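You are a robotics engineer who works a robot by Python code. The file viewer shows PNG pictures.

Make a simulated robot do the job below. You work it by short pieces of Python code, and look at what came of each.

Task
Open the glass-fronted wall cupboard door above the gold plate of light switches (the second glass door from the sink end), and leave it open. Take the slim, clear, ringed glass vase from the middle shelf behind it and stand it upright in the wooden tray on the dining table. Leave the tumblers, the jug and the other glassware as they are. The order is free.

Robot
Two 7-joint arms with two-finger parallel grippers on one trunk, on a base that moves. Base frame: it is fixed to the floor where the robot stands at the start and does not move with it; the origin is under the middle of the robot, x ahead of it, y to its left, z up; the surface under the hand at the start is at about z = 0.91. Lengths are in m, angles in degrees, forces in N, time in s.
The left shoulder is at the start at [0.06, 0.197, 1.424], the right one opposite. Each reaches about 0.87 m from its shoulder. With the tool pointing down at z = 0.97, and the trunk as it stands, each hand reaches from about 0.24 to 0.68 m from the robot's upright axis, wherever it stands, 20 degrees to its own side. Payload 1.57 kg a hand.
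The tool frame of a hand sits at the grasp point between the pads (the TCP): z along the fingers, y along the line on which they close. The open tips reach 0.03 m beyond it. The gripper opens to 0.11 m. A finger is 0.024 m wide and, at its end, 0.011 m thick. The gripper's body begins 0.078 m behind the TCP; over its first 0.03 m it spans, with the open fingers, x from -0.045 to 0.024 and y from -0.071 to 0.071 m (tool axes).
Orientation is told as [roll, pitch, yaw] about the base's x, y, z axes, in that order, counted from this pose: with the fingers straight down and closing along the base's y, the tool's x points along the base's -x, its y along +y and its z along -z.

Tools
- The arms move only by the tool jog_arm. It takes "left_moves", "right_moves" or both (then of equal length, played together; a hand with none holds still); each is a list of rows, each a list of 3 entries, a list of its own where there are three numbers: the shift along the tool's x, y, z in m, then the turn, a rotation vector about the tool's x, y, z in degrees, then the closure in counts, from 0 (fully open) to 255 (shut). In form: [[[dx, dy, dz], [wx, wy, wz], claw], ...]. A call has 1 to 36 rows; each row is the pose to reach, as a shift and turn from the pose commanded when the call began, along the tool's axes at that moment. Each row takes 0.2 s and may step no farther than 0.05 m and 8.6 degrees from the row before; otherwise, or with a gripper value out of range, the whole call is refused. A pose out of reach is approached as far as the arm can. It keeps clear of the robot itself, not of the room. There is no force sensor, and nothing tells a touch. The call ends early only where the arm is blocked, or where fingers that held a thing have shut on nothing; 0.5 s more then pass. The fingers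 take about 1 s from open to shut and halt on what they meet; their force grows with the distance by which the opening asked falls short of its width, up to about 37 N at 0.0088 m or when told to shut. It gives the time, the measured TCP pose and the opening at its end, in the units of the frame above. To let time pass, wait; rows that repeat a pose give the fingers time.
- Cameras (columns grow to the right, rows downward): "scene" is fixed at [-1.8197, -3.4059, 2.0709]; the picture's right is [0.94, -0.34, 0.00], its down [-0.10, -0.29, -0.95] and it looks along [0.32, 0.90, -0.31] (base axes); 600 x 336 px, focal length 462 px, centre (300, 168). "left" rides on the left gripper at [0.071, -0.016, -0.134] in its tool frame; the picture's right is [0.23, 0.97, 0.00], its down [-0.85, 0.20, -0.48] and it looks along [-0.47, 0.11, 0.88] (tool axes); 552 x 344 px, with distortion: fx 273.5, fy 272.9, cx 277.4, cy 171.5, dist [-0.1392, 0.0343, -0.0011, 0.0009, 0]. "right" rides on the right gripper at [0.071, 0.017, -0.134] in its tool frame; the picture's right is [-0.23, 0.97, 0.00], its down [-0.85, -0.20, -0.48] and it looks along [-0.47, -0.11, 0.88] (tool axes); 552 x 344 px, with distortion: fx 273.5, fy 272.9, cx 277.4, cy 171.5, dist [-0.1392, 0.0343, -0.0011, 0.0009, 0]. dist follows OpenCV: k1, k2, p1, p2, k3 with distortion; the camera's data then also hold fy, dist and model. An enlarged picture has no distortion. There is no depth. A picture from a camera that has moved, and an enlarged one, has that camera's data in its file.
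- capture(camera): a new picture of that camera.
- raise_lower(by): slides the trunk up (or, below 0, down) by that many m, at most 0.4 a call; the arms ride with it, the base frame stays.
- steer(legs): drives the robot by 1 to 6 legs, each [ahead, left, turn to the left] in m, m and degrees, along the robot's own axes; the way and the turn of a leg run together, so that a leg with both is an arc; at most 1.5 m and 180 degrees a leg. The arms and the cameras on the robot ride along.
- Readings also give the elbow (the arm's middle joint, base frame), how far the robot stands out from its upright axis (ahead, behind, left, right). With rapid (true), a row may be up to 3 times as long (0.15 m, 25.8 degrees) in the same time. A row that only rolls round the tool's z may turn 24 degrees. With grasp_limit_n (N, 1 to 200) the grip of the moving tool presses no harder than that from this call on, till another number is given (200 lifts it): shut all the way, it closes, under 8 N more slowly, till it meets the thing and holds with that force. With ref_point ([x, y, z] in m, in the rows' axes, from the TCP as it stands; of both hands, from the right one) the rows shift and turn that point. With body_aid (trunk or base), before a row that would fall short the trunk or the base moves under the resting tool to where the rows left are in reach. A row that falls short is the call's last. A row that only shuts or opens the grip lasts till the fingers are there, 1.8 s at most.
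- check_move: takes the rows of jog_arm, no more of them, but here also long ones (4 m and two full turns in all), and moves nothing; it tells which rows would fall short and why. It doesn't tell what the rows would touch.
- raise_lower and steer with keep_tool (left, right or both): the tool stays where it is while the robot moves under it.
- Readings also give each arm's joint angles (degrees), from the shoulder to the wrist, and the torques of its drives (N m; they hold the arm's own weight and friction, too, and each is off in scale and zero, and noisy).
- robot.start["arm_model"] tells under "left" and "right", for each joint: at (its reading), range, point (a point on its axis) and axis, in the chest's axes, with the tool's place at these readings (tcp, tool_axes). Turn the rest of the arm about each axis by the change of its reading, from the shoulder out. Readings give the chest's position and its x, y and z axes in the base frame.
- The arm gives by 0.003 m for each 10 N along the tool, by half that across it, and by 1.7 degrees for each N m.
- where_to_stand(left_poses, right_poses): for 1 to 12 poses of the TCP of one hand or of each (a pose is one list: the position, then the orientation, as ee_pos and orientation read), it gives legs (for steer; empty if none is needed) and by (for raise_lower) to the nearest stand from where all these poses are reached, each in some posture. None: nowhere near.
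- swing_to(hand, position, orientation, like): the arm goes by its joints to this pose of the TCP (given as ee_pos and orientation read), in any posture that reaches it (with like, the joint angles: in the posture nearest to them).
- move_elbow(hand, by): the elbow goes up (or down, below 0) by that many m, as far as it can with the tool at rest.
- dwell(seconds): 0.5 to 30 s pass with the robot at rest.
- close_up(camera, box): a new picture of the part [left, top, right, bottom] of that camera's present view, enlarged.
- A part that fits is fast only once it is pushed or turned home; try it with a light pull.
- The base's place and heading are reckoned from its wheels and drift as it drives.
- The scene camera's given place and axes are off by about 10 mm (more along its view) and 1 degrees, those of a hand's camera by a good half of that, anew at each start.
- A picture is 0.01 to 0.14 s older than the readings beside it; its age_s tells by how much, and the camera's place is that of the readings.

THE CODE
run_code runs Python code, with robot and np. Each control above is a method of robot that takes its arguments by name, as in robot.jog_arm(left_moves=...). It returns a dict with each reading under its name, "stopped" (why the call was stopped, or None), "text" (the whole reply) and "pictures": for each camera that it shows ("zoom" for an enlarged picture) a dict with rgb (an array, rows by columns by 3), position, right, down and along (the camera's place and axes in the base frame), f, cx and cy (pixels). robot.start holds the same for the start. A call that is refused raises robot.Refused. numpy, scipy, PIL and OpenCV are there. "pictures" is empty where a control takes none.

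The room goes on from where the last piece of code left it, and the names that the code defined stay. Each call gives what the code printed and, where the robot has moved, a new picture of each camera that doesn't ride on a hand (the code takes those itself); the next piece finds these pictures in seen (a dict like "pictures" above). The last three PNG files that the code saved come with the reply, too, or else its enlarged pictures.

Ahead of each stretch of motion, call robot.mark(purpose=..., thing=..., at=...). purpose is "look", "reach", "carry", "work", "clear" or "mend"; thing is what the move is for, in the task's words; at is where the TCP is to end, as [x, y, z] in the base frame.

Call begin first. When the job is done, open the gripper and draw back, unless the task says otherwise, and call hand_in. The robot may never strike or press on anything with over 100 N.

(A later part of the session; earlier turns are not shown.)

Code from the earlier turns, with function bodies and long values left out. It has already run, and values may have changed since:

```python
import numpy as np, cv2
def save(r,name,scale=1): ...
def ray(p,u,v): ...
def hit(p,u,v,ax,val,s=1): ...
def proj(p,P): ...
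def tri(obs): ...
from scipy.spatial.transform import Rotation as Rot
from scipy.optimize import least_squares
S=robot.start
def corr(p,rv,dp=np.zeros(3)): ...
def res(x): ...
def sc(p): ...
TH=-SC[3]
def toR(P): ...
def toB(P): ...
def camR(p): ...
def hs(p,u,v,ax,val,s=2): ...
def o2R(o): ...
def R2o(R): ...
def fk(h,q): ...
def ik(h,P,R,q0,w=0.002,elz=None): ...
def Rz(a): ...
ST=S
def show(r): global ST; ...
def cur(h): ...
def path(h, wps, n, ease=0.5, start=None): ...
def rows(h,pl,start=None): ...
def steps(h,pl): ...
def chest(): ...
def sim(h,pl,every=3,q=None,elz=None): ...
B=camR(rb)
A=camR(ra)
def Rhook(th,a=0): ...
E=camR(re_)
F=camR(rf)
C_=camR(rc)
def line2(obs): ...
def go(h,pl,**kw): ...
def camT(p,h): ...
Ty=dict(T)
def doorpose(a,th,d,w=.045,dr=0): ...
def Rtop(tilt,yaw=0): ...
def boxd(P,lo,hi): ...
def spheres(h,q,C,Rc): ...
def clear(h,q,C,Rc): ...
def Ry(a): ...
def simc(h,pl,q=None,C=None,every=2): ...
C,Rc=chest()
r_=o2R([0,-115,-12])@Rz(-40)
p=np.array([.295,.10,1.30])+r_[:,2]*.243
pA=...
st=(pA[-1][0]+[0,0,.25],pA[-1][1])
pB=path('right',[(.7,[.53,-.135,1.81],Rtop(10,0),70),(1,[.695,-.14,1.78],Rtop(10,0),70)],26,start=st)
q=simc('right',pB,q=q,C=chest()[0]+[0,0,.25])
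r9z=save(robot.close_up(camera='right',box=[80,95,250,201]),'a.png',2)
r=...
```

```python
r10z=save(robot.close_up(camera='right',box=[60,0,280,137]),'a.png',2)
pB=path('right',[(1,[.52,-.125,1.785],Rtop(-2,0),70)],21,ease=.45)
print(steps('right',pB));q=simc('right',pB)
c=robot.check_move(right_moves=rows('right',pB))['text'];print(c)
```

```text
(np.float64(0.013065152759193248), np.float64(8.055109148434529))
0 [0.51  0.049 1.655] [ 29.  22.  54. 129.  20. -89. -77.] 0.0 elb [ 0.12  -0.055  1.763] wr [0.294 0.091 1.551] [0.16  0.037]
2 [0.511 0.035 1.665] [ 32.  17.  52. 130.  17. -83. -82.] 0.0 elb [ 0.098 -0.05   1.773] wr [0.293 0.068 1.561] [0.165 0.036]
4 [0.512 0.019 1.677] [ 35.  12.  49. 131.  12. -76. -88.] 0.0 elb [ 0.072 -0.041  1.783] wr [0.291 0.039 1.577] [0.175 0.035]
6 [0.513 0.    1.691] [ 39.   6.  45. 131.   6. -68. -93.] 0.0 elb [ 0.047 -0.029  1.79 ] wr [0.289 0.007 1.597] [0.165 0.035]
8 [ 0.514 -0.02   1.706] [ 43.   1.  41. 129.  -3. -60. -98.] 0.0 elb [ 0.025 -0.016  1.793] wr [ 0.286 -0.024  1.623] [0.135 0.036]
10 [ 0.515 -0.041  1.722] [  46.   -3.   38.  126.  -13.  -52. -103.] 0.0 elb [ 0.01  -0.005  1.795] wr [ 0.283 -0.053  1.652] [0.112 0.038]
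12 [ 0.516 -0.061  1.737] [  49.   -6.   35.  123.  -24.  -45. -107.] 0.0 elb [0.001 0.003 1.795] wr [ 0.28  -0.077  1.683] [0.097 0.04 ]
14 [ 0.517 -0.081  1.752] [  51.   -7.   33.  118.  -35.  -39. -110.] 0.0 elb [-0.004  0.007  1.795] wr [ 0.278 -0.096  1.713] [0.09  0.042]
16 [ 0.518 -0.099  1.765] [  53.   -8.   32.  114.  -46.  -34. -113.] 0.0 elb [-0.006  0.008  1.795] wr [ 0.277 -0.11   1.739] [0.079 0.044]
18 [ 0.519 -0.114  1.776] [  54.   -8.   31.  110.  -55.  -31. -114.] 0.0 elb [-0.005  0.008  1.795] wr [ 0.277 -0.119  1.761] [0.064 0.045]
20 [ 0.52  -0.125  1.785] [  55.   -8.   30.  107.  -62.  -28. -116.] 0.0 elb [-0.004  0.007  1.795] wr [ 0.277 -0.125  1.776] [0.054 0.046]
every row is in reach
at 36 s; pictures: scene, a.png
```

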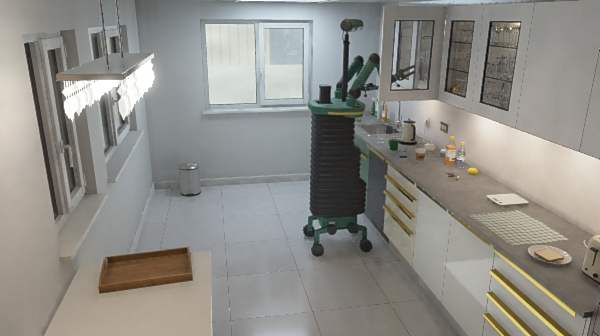

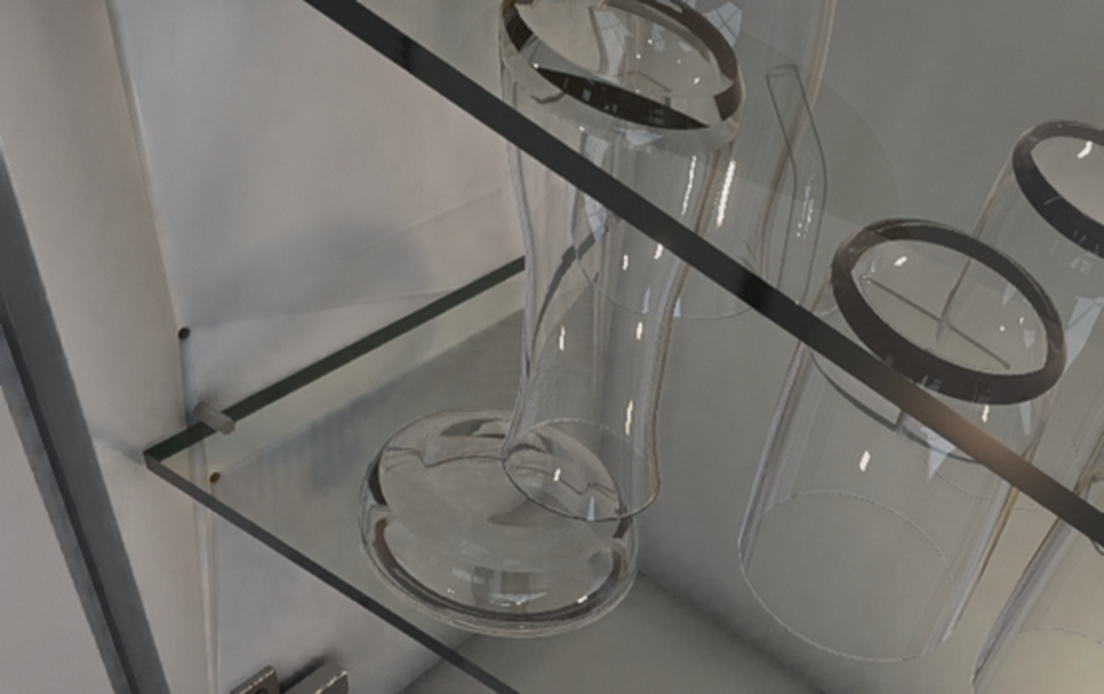

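```python
robot.mark(purpose='reach',thing='slim, clear, ringed glass vase',at=toB(pB[-1][0]).tolist())
r=go('right',pB)
r11=save(robot.capture(camera='right'),'r.png',2)
u,v=proj(camR(r11),[.695,-.14,1.785]);print(u,v)
r11z=save(robot.close_up(camera='right',box=[int(u-150),0,int(u+150),187]),'a.png',2)
l11=save(robot.capture(camera='left'),'l.png',2)
```

```text
t 41.2 stopped None base [-0.0345, 0.1942, -11.0] chestR [-0.068  0.184  1.482] travel [-0.979, 0.011] out [0.626, 0.319, 0.52, 0.358]
left R [0.373 0.439 1.451] [-179.8  -84.6  121.9] w 0.1099 q [31.3, 39.8, -17.7, 120.6, -96.2, -109.9, 19.1] elb [0.176 0.504 1.703] tq [-0.27, -17.39, -0.03, -3.86, 0.52, -0.8, 0.09]
right R [ 0.523 -0.125  1.789] [-179.4   88.1    0.4] w 0.0798 q [50.2, -7.9, 26.8, 106.3, -62.8, -27.0, -115.1] elb [-0.007  0.004  1.796] tq [-0.28, -6.17, -1.66, -7.92, 0.31, -0.69, -0.07]
291.7044786812503 105.06380770117879
at 41 s; pictures: scene, r.png, a.png, l.png
```

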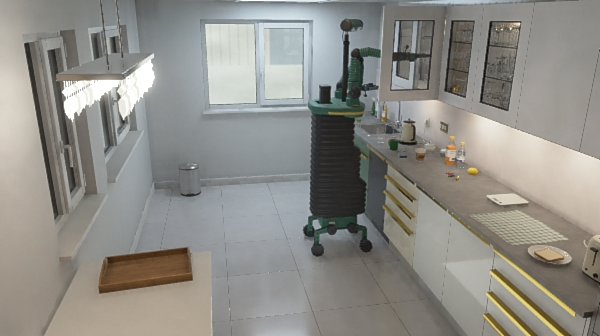

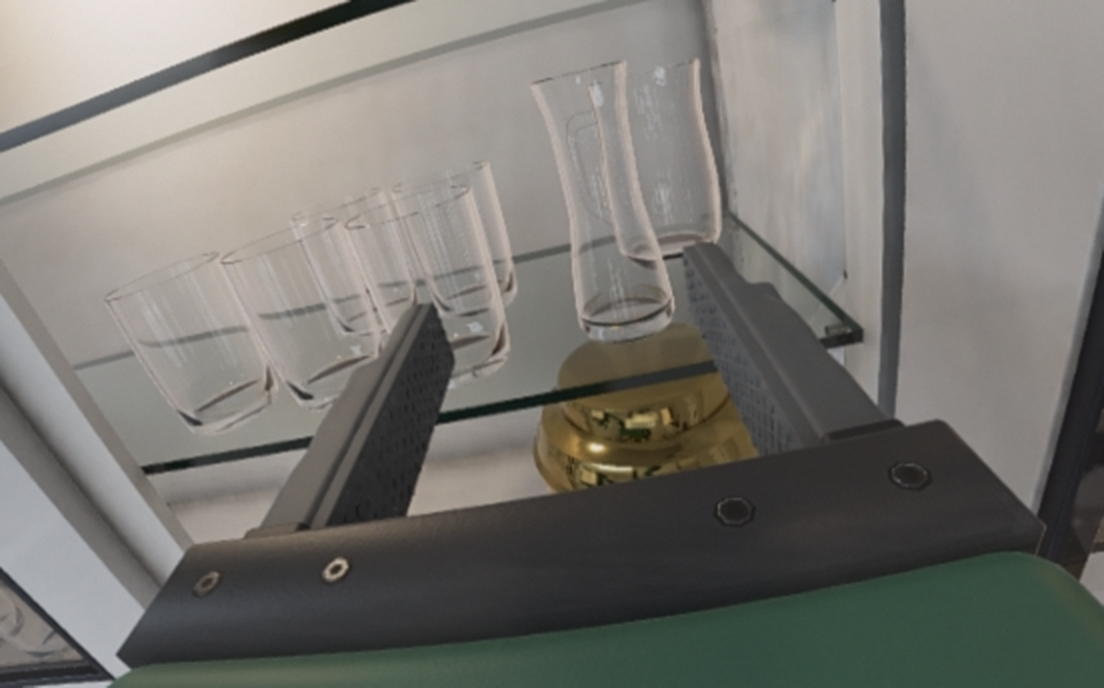

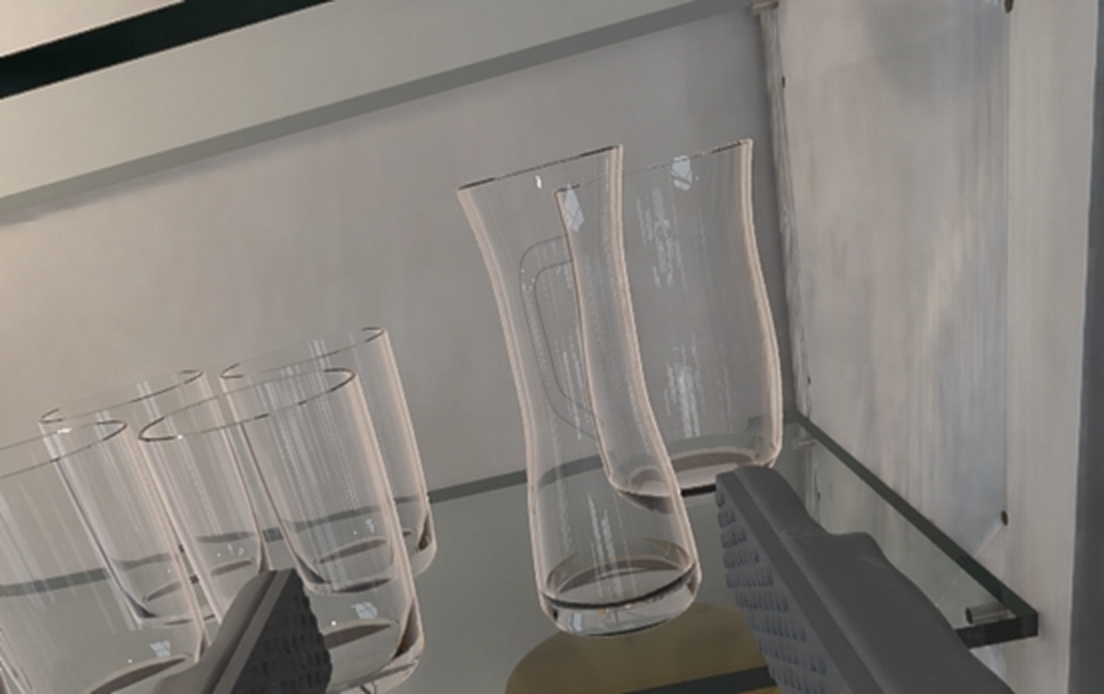

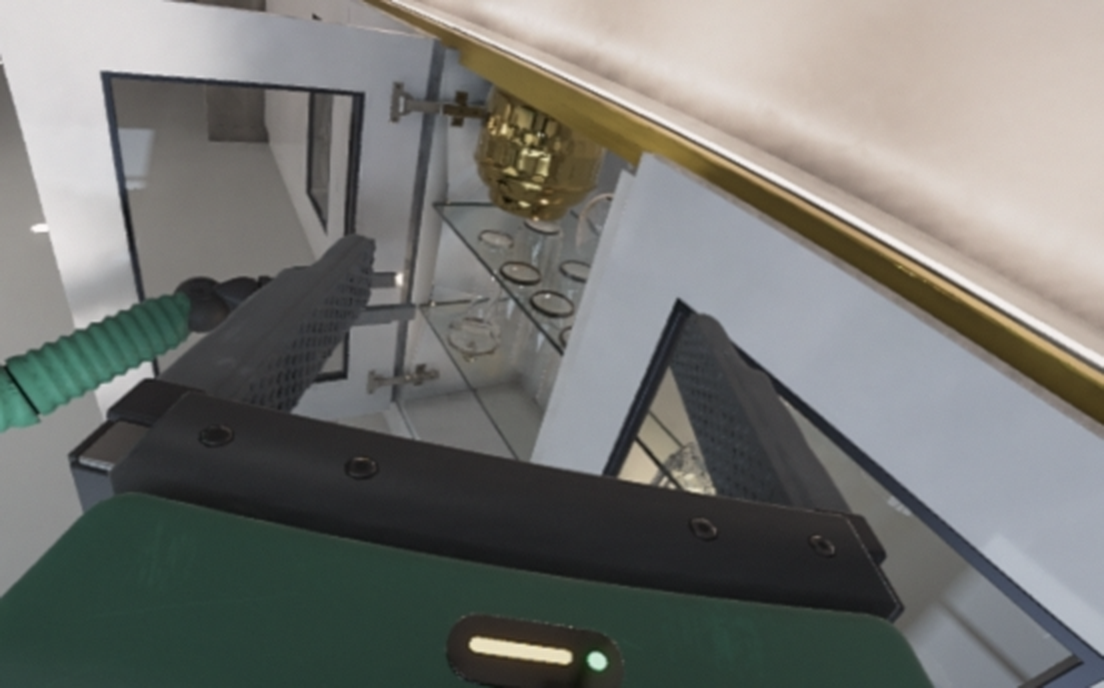

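```python
np.set_printoptions(precision=4)
def adj(p,x):
    M=np.column_stack([p['right'],p['down'],p['along']]);M2=M@Rot.from_rotvec(x[:3]).as_matrix();q=dict(p)
    q['right'],q['down'],q['along']=M2.T;q['position']=p['position']+M@x[3:6];return q
N9,N10,N11=camR(r9z),camR(r10z),camR(r11z)
OB={'shelf bot':[(N9,32,100),(N11,1037,636)],'shelf top':[(N9,33,118),(N11,1037,613)],'upper':[(N9,131,481),(N10,144,452)],
'vtop':[(N9,535,475),(N10,582,470),(N11,540,167),(C_,402,438)],'vbase':[(N9,562,238),(N11,622,603),(C_,287,270)],
'h1':[(N9,117,122),(N11,1004,518)],'h2':[(N9,171,381),(N10,184,332),(N11,1009,4)],'h3':[(N9,190,473),(N10,214,478)],
'dR':[(B,240,536),(E,464,510)],'dL':[(A,607,222),(F,517,487)],'fl':[(B,203,299),(E,430,300)]}
def res(x):
    r=[]
    for k,ob in OB.items():
        ob=[(adj(p,x),u,v,2) for p,u,v in ob];X,_=tri(ob)
        for p,u,v,s in ob:
            o,d=ray(p,u/2,v/2);r+=list(np.cross(d,X-o)/.001)
    t=adj(Ty,x);m=(hit(t,315,184,2,.03,2)+hit(t,666,104,2,.03,2))/2
    r+=[m[1]/.0005,(m[0]-.011)/.002]
    return r+list(x[:3]/.012)+list(x[3:]/.004)
o=least_squares(res,np.zeros(6));XC=o.x;print(np.degrees(XC[:3]),XC[3:],o.cost,np.sum(np.square(res(np.zeros(6))))/2)
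for k,ob in OB.items(): print(k,tri([(adj(p,XC),u,v,2) for p,u,v in ob]))
def RC(p): return adj(camR(p),XC)
V=tri([(adj(p,XC),u,v,2) for p,u,v in OB['vtop']])[0]
Q=RC(r11z)
for a,b in[((457,189),(623,145)),((490,275),(624,240)),((508,345),(633,315)),((522,425),(650,398)),((528,500),(674,465)),((538,590),(698,555))]:
    pa,pb=hit(Q,*a,0,V[0],2),hit(Q,*b,0,V[0],2);print((pa+pb)/2,np.linalg.norm(pa-pb))
print('tumbler right edge',hit(Q,357,375,0,.684,2),hit(Q,424,640,0,.684,2))
print('jug',hit(Q,690,485,2,1.705,2))
r11y=save(robot.close_up(camera='right',box=[230,20,380,180]),'a.png',2)
```

```text
[-0.1904 -0.7434  0.3108] [-0.0008 -0.0002 -0.0054] 8.321934697359243 330.6139505563478
shelf bot (array([ 0.6335, -0.2675,  1.6993]), [0.0002, 0.0002])
shelf top (array([ 0.6334, -0.2679,  1.707 ]), [0.0004, 0.0004])
upper (array([ 0.6318, -0.2682,  1.9015]), [0.0005, 0.0005])
vtop (array([ 0.6982, -0.1506,  1.8596]), [0.0014, 0.0014, 0.0009, 0.0016])
vbase (array([ 0.696 , -0.1473,  1.7095]), [0.0005, 0.0006, 0.001])
h1 (array([ 0.6583, -0.2694,  1.7287]), [0.0, 0.0])
h2 (array([ 0.6578, -0.2704,  1.8668]), [0.0003, 0.0009, 0.0006])
h3 (array([ 0.6577, -0.2716,  1.9326]), [0.0007, 0.0007])
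dR (array([ 0.5952, -0.2828,  1.4459]), [0.0003, 0.0003])
dL (array([0.5948, 0.2122, 1.4467]), [0.0004, 0.0004])
fl (array([ 0.6235, -0.2829,  1.4316]), [0.0, 0.0])
[ 0.6982 -0.1494  1.8594] 0.05221086327647112
[ 0.6982 -0.1492  1.833 ] 0.04384862840158184
[ 0.6982 -0.1489  1.8102] 0.04213153360447945
[ 0.6982 -0.1487  1.7826] 0.0446273850471618
[ 0.6982 -0.1488  1.7566] 0.05300243800496662
[ 0.6982 -0.1484  1.7209] 0.060614848504977635
tumbler right edge [ 0.684  -0.0787  1.8149] [ 0.684  -0.0735  1.717 ]
jug [ 0.8215 -0.1945  1.705 ]
at 41 s; pictures: a.png
```

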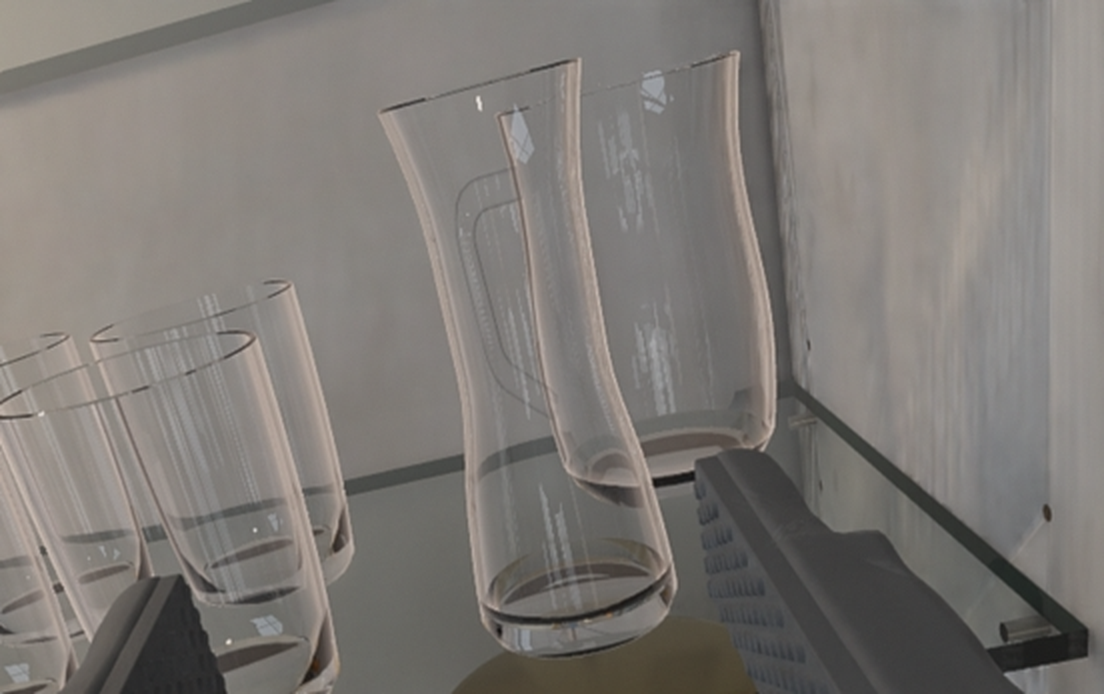

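```python
np.set_printoptions(precision=3)
Rg=Rtop(8,0);Pg=np.array([.698,-.149,1.803])
pC=path('right',[(.7,[.60,-.148,1.805],Rtop(7,0),97),(1,[.635,-.149,1.805],Rg,97)],8)
pD=[(Pg,Rg,97),(Pg+[0,0,.018],Rg,97)]
simc('right',pC+pD)
c=robot.check_move(right_moves=rows('right',pC+pD))['text'];print(c)
if 'short' not in c:
    robot.mark(purpose='reach',thing='slim, clear, ringed glass vase',at=toB(Pg).tolist())
    r=go('right',pC)
    r12=save(robot.capture(camera='right'),'r.png',2)
    l12z=save(robot.close_up(camera='left',box=[180,95,300,170]),'l.png',2)
```

```text
0 [ 0.532 -0.129  1.792] [  50.   -5.   27.  102.  -68.  -25. -111.] 0.0 elb [ 0.002 -0.006  1.796] wr [ 0.289 -0.129  1.789] [0.05  0.034]
2 [ 0.56  -0.141  1.8  ] [ 48.   2.  28.  92. -89. -20. -93.] 0.0 elb [ 0.026 -0.032  1.793] wr [ 0.317 -0.14   1.811] [0.039 0.006]
4 [ 0.595 -0.148  1.805] [  39.   10.   22.   79. -120.  -19.  -64.] 0.0 elb [ 0.06  -0.055  1.784] wr [ 0.353 -0.148  1.832] [ 0.031 -0.014]
6 [ 0.625 -0.149  1.805] [  30.   16.   16.   70. -134.  -20.  -51.] 0.0 elb [ 0.092 -0.063  1.773] wr [ 0.384 -0.149  1.838] [ 0.03  -0.014]
8 [ 0.698 -0.149  1.803] [  17.   33.    3.   42. -147.  -27.  -34.] 0.0 elb [ 0.178 -0.071  1.724] wr [ 0.457 -0.149  1.837] [ 0.03  -0.035]
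9 [ 0.698 -0.149  1.821] [  16.   37.   -0.   33. -149.  -33.  -29.] 0.0 elb [ 0.192 -0.072  1.712] wr [ 0.457 -0.149  1.855] [ 0.03  -0.035]
every row is in reach
t 43.4 stopped None base [-0.0345, 0.1942, -11.0] chestR [-0.067  0.183  1.482] travel [-0.979, 0.011] out [0.738, 0.319, 0.519, 0.382]
left R [0.373 0.438 1.451] [-180.   -84.6  122.2] w 0.1099 q [31.4, 39.7, -17.8, 120.7, -96.3, -110.0, 19.0] elb [0.176 0.504 1.703] tq [0.2, -17.67, -0.3, -3.95, 0.51, -0.79, 0.01]
right R [ 0.632 -0.149  1.802] [   1.1   82.2 -178.5] w 0.069 q [35.2, 16.6, 23.5, 69.1, -139.9, -19.2, -47.0] elb [ 0.092 -0.075  1.772] tq [0.78, -12.28, 0.16, -7.77, 0.13, 0.77, -0.1]
at 43 s; pictures: scene, r.png, l.png
```

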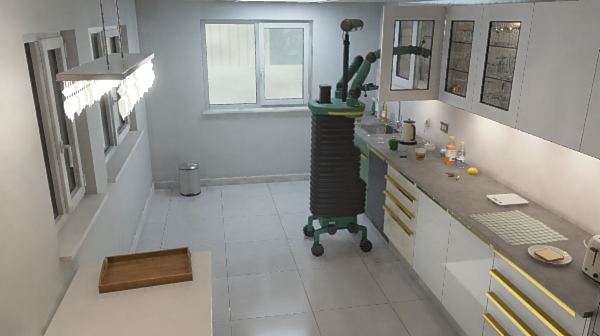

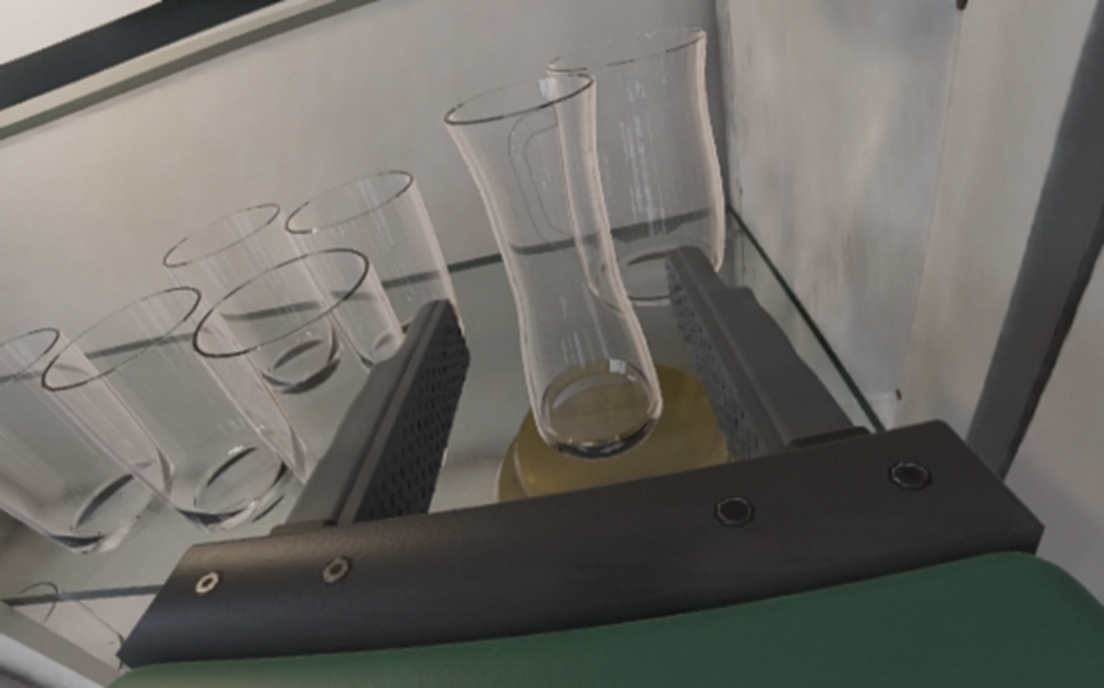

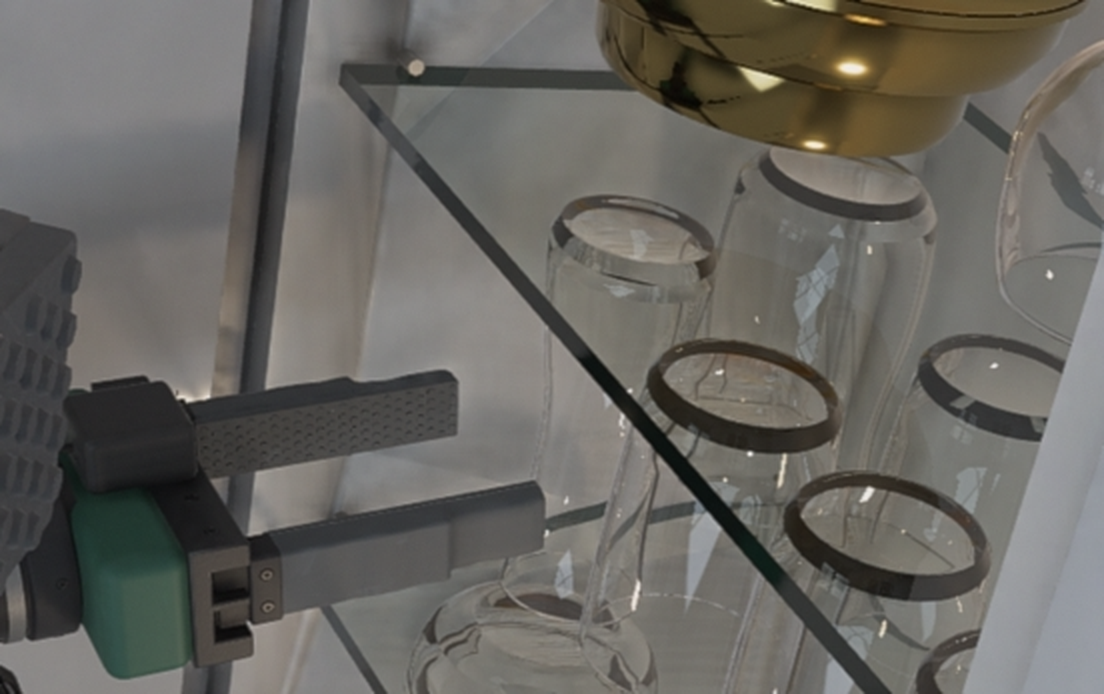

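```python
np.set_printoptions(precision=4)
Q2=RC(r12)
print(tri([(Q,540,167,2),(Q2,520,98,2)]),tri([(Q,622,603,2),(Q2,598,418,2)]))
print(hit(Q2,520,98,0,.697,2),hit(Q2,598,418,0,.697,2),hit(Q2,520,98,2,1.8594,2),hit(Q2,598,418,2,1.709,2))
print(hit(Q2,503,255,0,.697,2),hit(Q2,611,232,0,.697,2),cur('right')[0])
print('tumbler',hit(Q2,368,262,2,1.815,2))
```

```text
(array([ 0.6933, -0.149 ,  1.8598]), [0.0007, 0.0007]) (array([ 0.6961, -0.1466,  1.7097]), [0.0013, 0.0013])
[ 0.697  -0.1481  1.8594] [ 0.697  -0.1452  1.7093] [ 0.6973 -0.1481  1.8594] [ 0.6973 -0.1452  1.709 ]
[ 0.697  -0.1261  1.8046] [ 0.697  -0.1685  1.804 ] [ 0.6324 -0.1491  1.8017]
tumbler [ 0.6975 -0.0733  1.815 ]
at 43 s; pictures: none, as the robot has not moved
```

```python
np.set_printoptions(precision=3)
Pg=np.array([.696,-.1475,1.804])
pl=path('right',[(1,Pg,Rg,97)],6)+[(Pg,Rg,255)]
robot.mark(purpose='reach',thing='slim, clear, ringed glass vase',at=toB(Pg).tolist())
r=go('right',pl,grasp_limit_n=15)
r13=save(robot.capture(camera='right'),'r.png',2)
l13z=save(robot.close_up(camera='left',box=[180,95,300,170]),'l.png',2)
GP,GR=cur('right')
```

```text
t 47.5 stopped None base [-0.0345, 0.1942, -11.0] chestR [-0.067  0.182  1.484] travel [-0.979, 0.011] out [0.801, 0.319, 0.519, 0.379]
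left R [0.374 0.438 1.452] [-180.   -84.6  122. ] w 0.1099 q [31.4, 39.7, -17.8, 120.8, -96.3, -110.0, 18.9] elb [0.176 0.504 1.703] tq [0.12, -17.42, -0.45, -3.41, 0.55, -0.82, 0.0]
right R [ 0.696 -0.147  1.806] [ -1.1  81.6 178.7] w 0.0416 q [14.6, 30.9, -1.3, 45.0, -142.9, -27.3, -35.4] elb [ 0.167 -0.066  1.733] tq [-0.6, -16.11, -1.36, -9.3, 0.14, 1.14, 0.03]
at 47 s; pictures: scene, r.png, l.png
```

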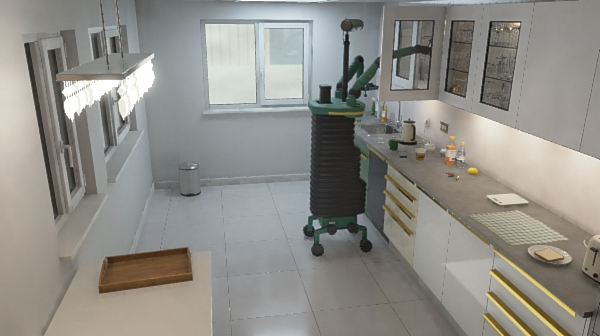

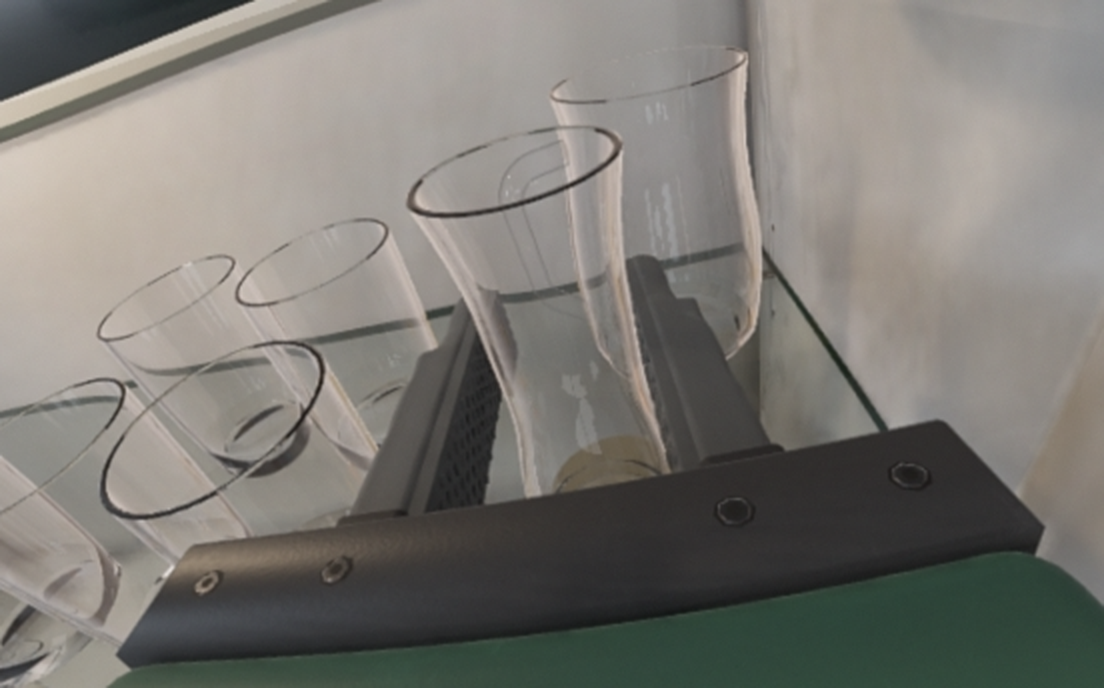

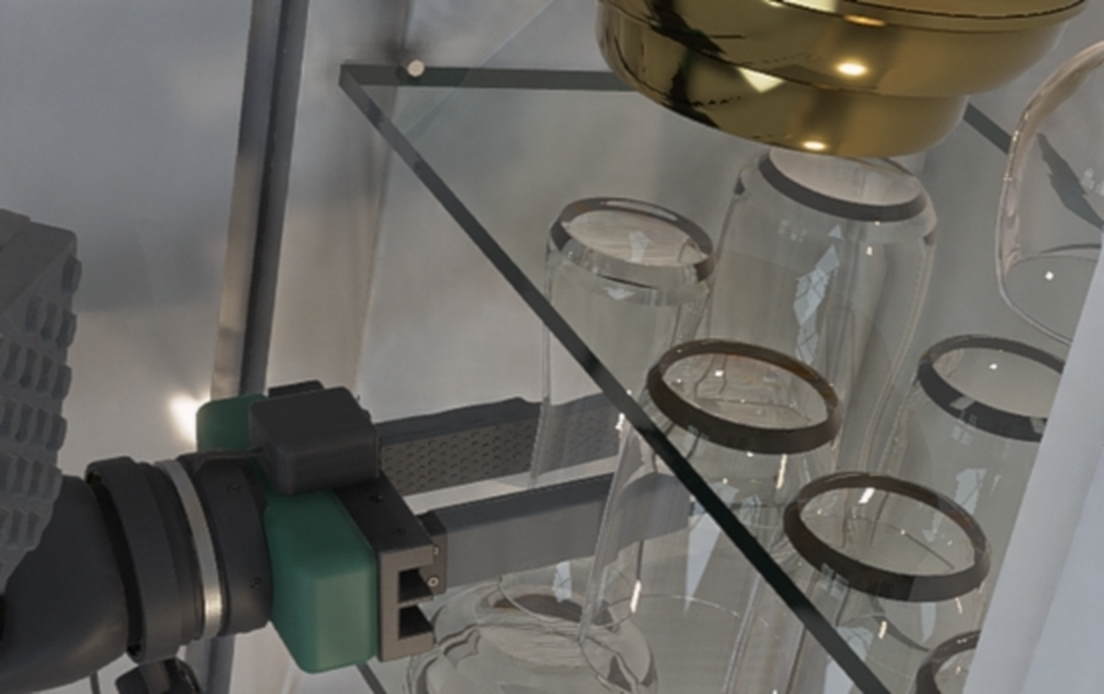

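```python
pE=path('right',[(.12,GP+[-.003,0,.014],GR,255),(.42,[.585,-.145,GP[2]+.016],GR,255),(.6,[.535,-.135,GP[2]-.02],GR,255),(1,[.525,-.09,1.60],Rz(6)@GR,255)],20,ease=.4)
print(steps('right',pE));q=simc('right',pE)
print(robot.check_move(right_moves=rows('right',pE))['text'])
C,Rc=chest()
for yaw,tp in[(6,[.64,-.27,-.225]),(25,[.64,-.25,-.225])]:
    print(yaw);simc('right',path('right',[(1,C+tp,Rz(yaw)@GR,255)],8,start=pE[-1][:2]),q=q)
print('lamp',[hs(S['pictures']['scene'],u,v,0,X,1) for u,v,X in[(90,76,-1.58),(140,55,-1.58),(75,118,-1.6)]])
print('lamp',[hs(S['pictures']['scene'],u,v,2,1.85,1) for u,v in[(57,73),(123,72),(153,54)]])
print('wall/floor',[hs(S['pictures']['scene'],u,v,2,0,1) for u,v in[(156,190),(133,250),(190,195)]])
s14=save(robot.close_up(camera='scene',box=[0,0,300,336]),'a.png',2)
```

```text
(np.float64(0.026170998018810874), np.float64(0.8715000000000013))
0 [ 0.696 -0.147  1.811] [  14.   33.   -3.   41. -144.  -30.  -33.] 0.0 elb [ 0.18  -0.066  1.726] wr [ 0.456 -0.147  1.847] [ 0.032 -0.033]
2 [ 0.694 -0.147  1.82 ] [  14.   34.   -4.   38. -145.  -31.  -31.] 0.0 elb [ 0.183 -0.066  1.724] wr [ 0.453 -0.147  1.856] [ 0.032 -0.031]
4 [ 0.673 -0.147  1.821] [  16.   27.   -1.   48. -142.  -28.  -36.] 0.0 elb [ 0.154 -0.062  1.745] wr [ 0.433 -0.147  1.857] [ 0.032 -0.014]
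6 [ 0.625 -0.146  1.822] [  20.   16.    3.   66. -135.  -25.  -46.] 0.0 elb [ 0.099 -0.054  1.775] wr [ 0.384 -0.146  1.857] [ 0.033 -0.014]
8 [ 0.578 -0.145  1.821] [  24.    6.    5.   78. -126.  -24.  -54.] 0.0 elb [ 0.052 -0.04   1.79 ] wr [ 0.338 -0.144  1.857] [ 0.035 -0.012]
10 [ 0.54  -0.138  1.797] [  25.   -2.    4.   92. -112.  -23.  -69.] 0.0 elb [ 0.013 -0.023  1.796] wr [ 0.3   -0.137  1.833] [0.041 0.026]
12 [ 0.531 -0.129  1.762] [ 24.  -4.   3. 100. -96. -23. -86.] 0.0 elb [ 0.002 -0.018  1.797] wr [ 0.291 -0.133  1.798] [0.048 0.034]
14 [ 0.528 -0.118  1.718] [  24.   -4.    3.  109.  -77.  -24. -107.] 0.0 elb [ 0.    -0.017  1.797] wr [ 0.288 -0.129  1.753] [0.057 0.036]
16 [ 0.526 -0.106  1.669] [  24.   -3.    4.  117.  -60.  -28. -126.] 0.0 elb [ 0.007 -0.02   1.797] wr [ 0.286 -0.123  1.704] [0.066 0.037]
18 [ 0.525 -0.095  1.621] [  24.    0.    5.  123.  -48.  -33. -141.] 0.0 elb [ 0.022 -0.026  1.795] wr [ 0.286 -0.117  1.656] [0.075 0.037]
19 [ 0.525 -0.09   1.6  ] [  23.    2.    5.  125.  -44.  -36. -146.] 0.0 elb [ 0.032 -0.029  1.794] wr [ 0.286 -0.114  1.635] [0.079 0.036]
every row is in reach
6
0 [ 0.529 -0.09   1.571] [  23.    6.    5.  127.  -39.  -40. -153.] 0.0 elb [ 0.05  -0.037  1.79 ] wr [ 0.29  -0.114  1.607] [0.079 0.032]
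2 [ 0.542 -0.089  1.482] [  21.   20.    4.  129.  -29.  -53. -166.] 0.0 elb [ 0.12  -0.062  1.764] wr [ 0.303 -0.114  1.517] [0.08 0.02]
4 [ 0.557 -0.089  1.377] [   9.   40.   -8.  125.  -24.  -69. -169.] 0.0 elb [ 0.211 -0.058  1.699] wr [ 0.317 -0.113  1.412] [0.094 0.055]
6 [ 0.569 -0.088  1.287] [   6.   58.  -10.  115.  -19.  -77. -169.] 0.0 elb [ 0.267 -0.052  1.621] wr [ 0.33  -0.113  1.323] [0.123 0.141]
7 [ 0.573 -0.088  1.259] [   6.   63.  -11.  112.  -18.  -79. -169.] 0.0 elb [ 0.279 -0.051  1.594] wr [ 0.334 -0.113  1.294] [0.128 0.149]
25
0 [ 0.529 -0.088  1.571] [  23.    6.    5.  126.  -42.  -41. -150.] 0.0 elb [ 0.052 -0.039  1.79 ] wr [ 0.291 -0.119  1.607] [0.078 0.031]
2 [ 0.542 -0.082  1.482] [  24.   21.    4.  127.  -41.  -55. -161.] 0.0 elb [ 0.123 -0.072  1.761] wr [ 0.307 -0.134  1.517] [0.076 0.014]
4 [ 0.557 -0.076  1.377] [  24.   42.    3.  119.  -44.  -66. -168.] 0.0 elb [ 0.201 -0.11   1.693] wr [ 0.328 -0.151  1.412] [0.067 0.053]
6 [ 0.569 -0.07   1.287] [  21.   59.   -1.  108.  -48.  -73. -169.] 0.0 elb [ 0.252 -0.119  1.615] wr [ 0.348 -0.165  1.323] [0.064 0.127]
7 [ 0.573 -0.068  1.259] [  21.   64.   -2.  103.  -49.  -74. -169.] 0.0 elb [ 0.263 -0.122  1.588] wr [ 0.355 -0.169  1.294] [0.063 0.134]
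lamp [array([-1.58, -1.96,  1.87]), array([-1.58 , -0.728,  1.848]), array([-1.6  , -2.133,  1.759])]
lamp [array([-1.773, -1.664,  1.85 ]), array([-1.523, -1.659,  1.85 ]), array([-1.51 , -0.681,  1.85 ])]
wall/floor [array([-1.924,  1.971,  0.   ]), array([-1.968,  0.385,  0.   ]), array([-1.499,  1.724,  0.   ])]
at 47 s; pictures: scene, a.png
```

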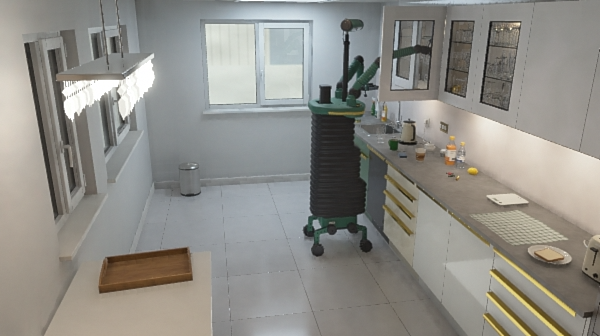

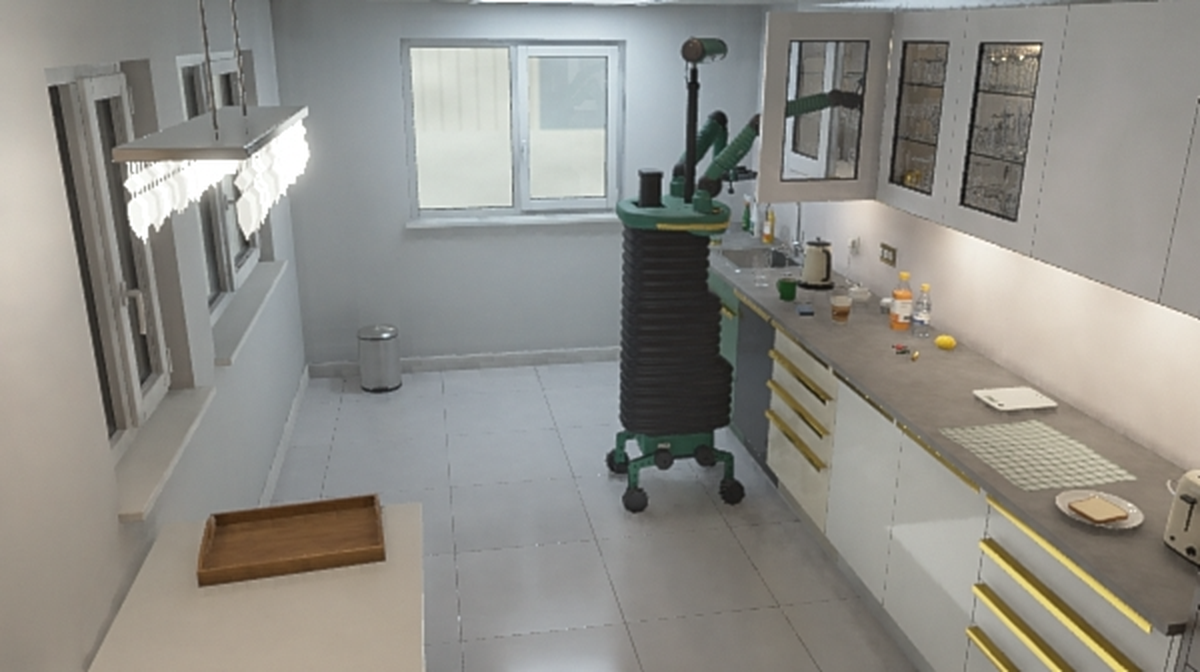

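```python
robot.mark(purpose='carry',thing='slim, clear, ringed glass vase',at=toB(pE[-1][0]).tolist())
r=go('right',pE)
r15=save(robot.capture(camera='right'),'r.png',2)
l15=save(robot.capture(camera='left'),'l.png',2)
l15z=save(robot.close_up(camera='left',box=[180,95,300,170]),'a.png',2)
```

```text
t 51.9 stopped None base [-0.0346, 0.1942, -11.0] chestR [-0.067  0.182  1.484] travel [-0.979, 0.011] out [0.634, 0.319, 0.519, 0.346]
left R [0.375 0.438 1.45 ] [-179.6  -84.5  121.8] w 0.1099 q [31.4, 39.8, -17.7, 120.7, -96.2, -109.9, 19.0] elb [0.176 0.504 1.703] tq [0.45, -17.24, -0.09, -3.7, 0.47, -0.82, 0.0]
right R [ 0.526 -0.089  1.597] [  -0.6   81.9 -174.7] w 0.0416 q [23.1, 1.7, 5.4, 125.9, -42.5, -36.7, -147.4] elb [ 0.028 -0.03   1.796] tq [0.16, -9.91, -1.26, -8.5, 0.23, -1.47, -0.02]
at 52 s; pictures: scene, r.png, l.png, a.png
```

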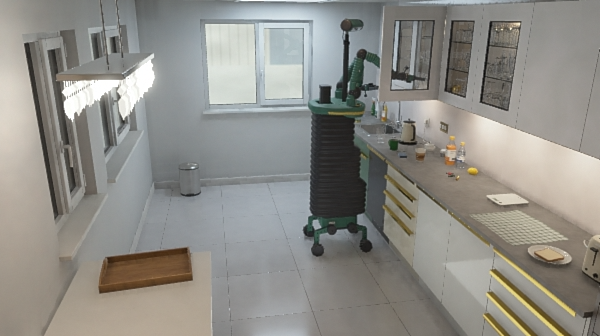

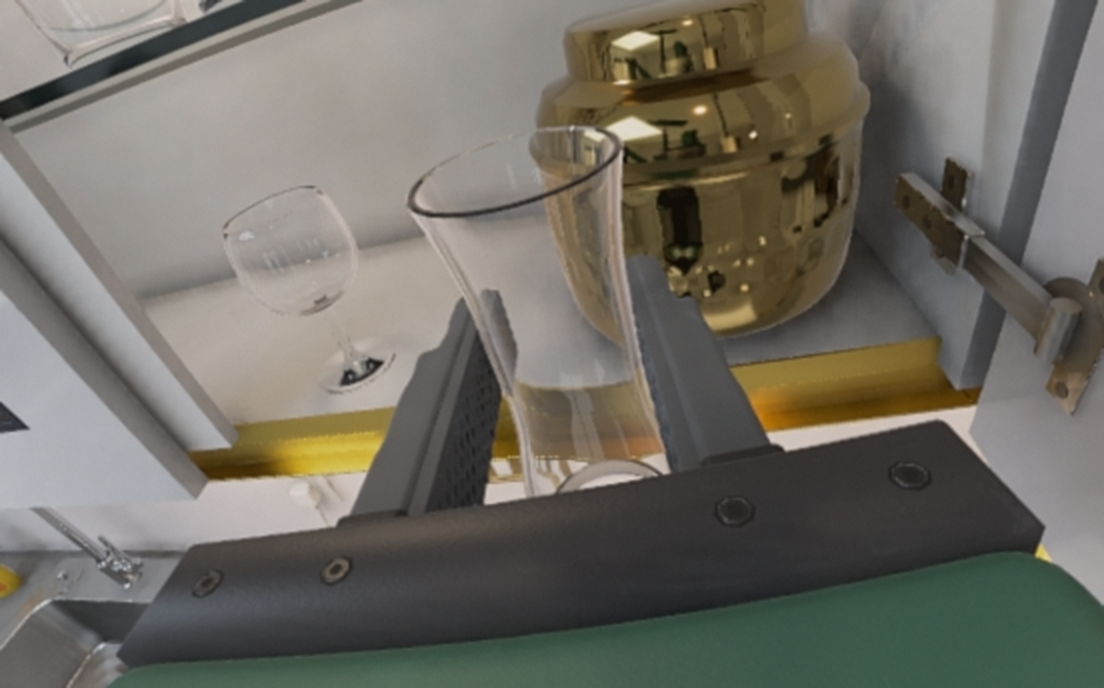

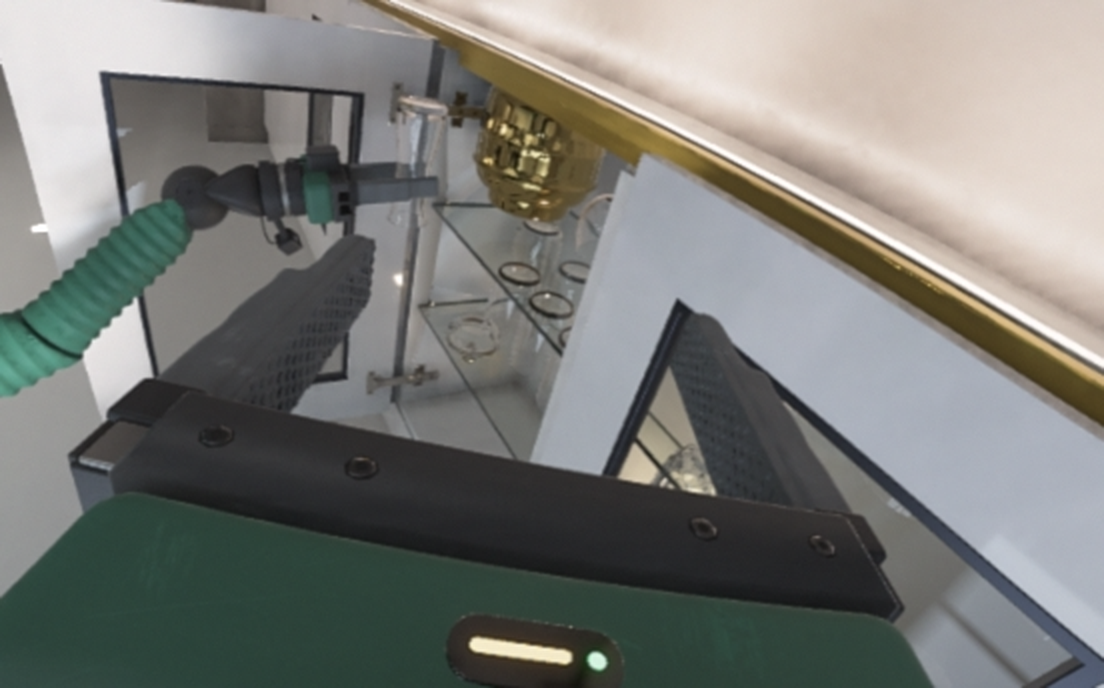

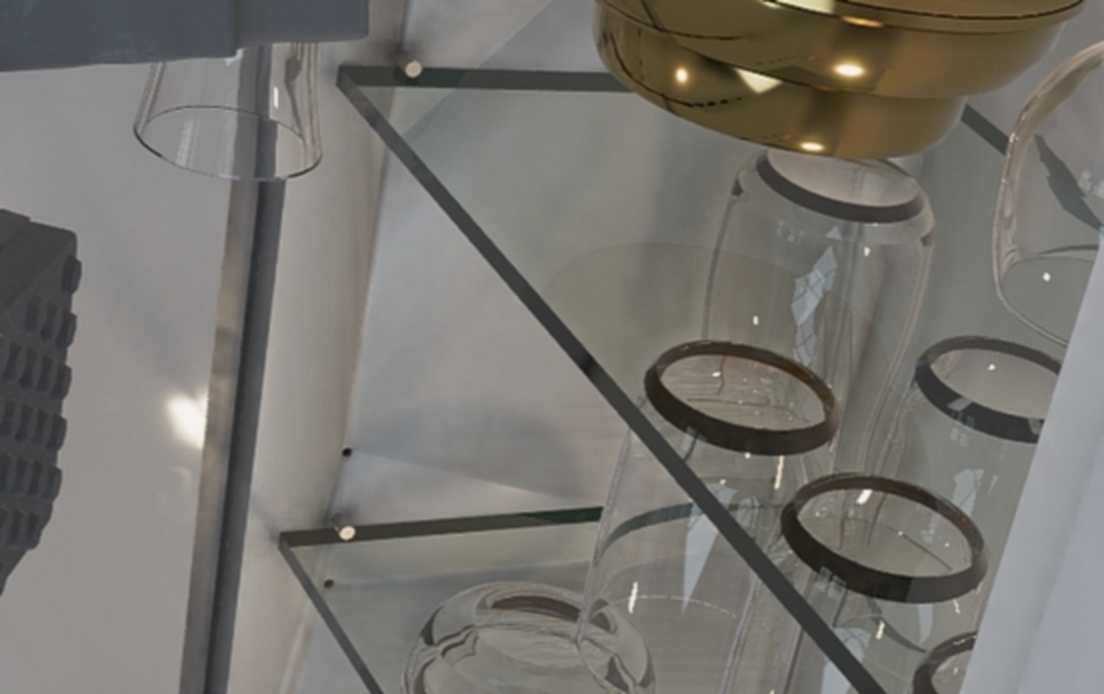

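```python
def basepose():
    x,y,h=ST['robot x, y, heading'];return toR([x,y,0]),h-np.degrees(TH)
def leg(p0,h0,p1,h1):
    d=np.array(p1)-p0;t=np.radians(h1-h0);k=1 if abs(t)<1e-6 else (t/2)/np.sin(t/2)
    v=Rz(-h0-(h1-h0)/2)@d*k;return [round(float(v[0]),3),round(float(v[1]),3),round(float(h1-h0),2)]
b0,h0=basepose();b1=np.array([-.62,.2,0]);b2=np.array([-1.25,-.05,0])
legs=[leg(b0,h0,b1,h0),leg(b1,h0,b2,-90)];print(b0,h0,legs)
C,Rc=chest()
SP=[spheres(h,np.array(ST[h+'_joint angles']),C,Rc) for h in('left','right')]
PP=np.vstack([s[0] for s in SP]+[[cur('right')[0]]]);rr=np.concatenate([s[1] for s in SP]+[[.04]]);PP=(PP-b0)@Rz(h0)
b=b0.copy();h=h0;m=[]
for l in legs:
    for i in range(50):
        b=b+Rz(h+l[2]/100)@[l[0]/50,l[1]/50,0];h+=l[2]/50;W=PP@Rz(h).T+b
        m.append([(boxd(W,[.10,-.295,1.45],[.6,-.265,2.15])-rr).min(),(W[:,0]-rr).min()+1.87])
print(b,h,np.min(m,0))
if np.min(m)>.07:
    robot.mark(purpose='carry',thing='slim, clear, ringed glass vase',at=toB([-1.557,-1.375,.86]).tolist())
    r=show(robot.steer(legs=legs))
    r16=save(robot.capture(camera='right'),'r.png',2)
    l16=save(robot.capture(camera='left'),'l.png',2)
```

```text
[-0.069  0.185  0.   ] -0.4875981475134843 [[-0.551, 0.011, 0.0], [-0.295, -0.692, -89.51]]
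[-1.251 -0.05   0.   ] -89.99759814751344 [0.082 0.256]
t 59.3 stopped None base [-1.229, 0.1316, -97.4] chestR [-1.235 -0.098  1.483] travel [-0.979, 0.011] out [0.633, 0.331, 0.519, 0.347]
left R [-0.948 -0.522  1.451] [179.7 -84.6  36.1] w 0.1099 q [31.4, 39.8, -17.7, 120.7, -96.2, -109.9, 19.0] elb [-0.896 -0.323  1.701] tq [-0.28, -17.2, -0.04, -4.44, 0.6, -0.76, 0.08]
right R [-1.466 -0.709  1.597] [-0.5 81.9 99.2] w 0.0416 q [23.2, 1.6, 5.4, 125.9, -42.7, -36.6, -147.1] elb [-1.436 -0.212  1.792] tq [-0.36, -8.93, -1.02, -8.46, 0.21, -1.57, -0.01]
at 59 s; pictures: scene, r.png, l.png
```

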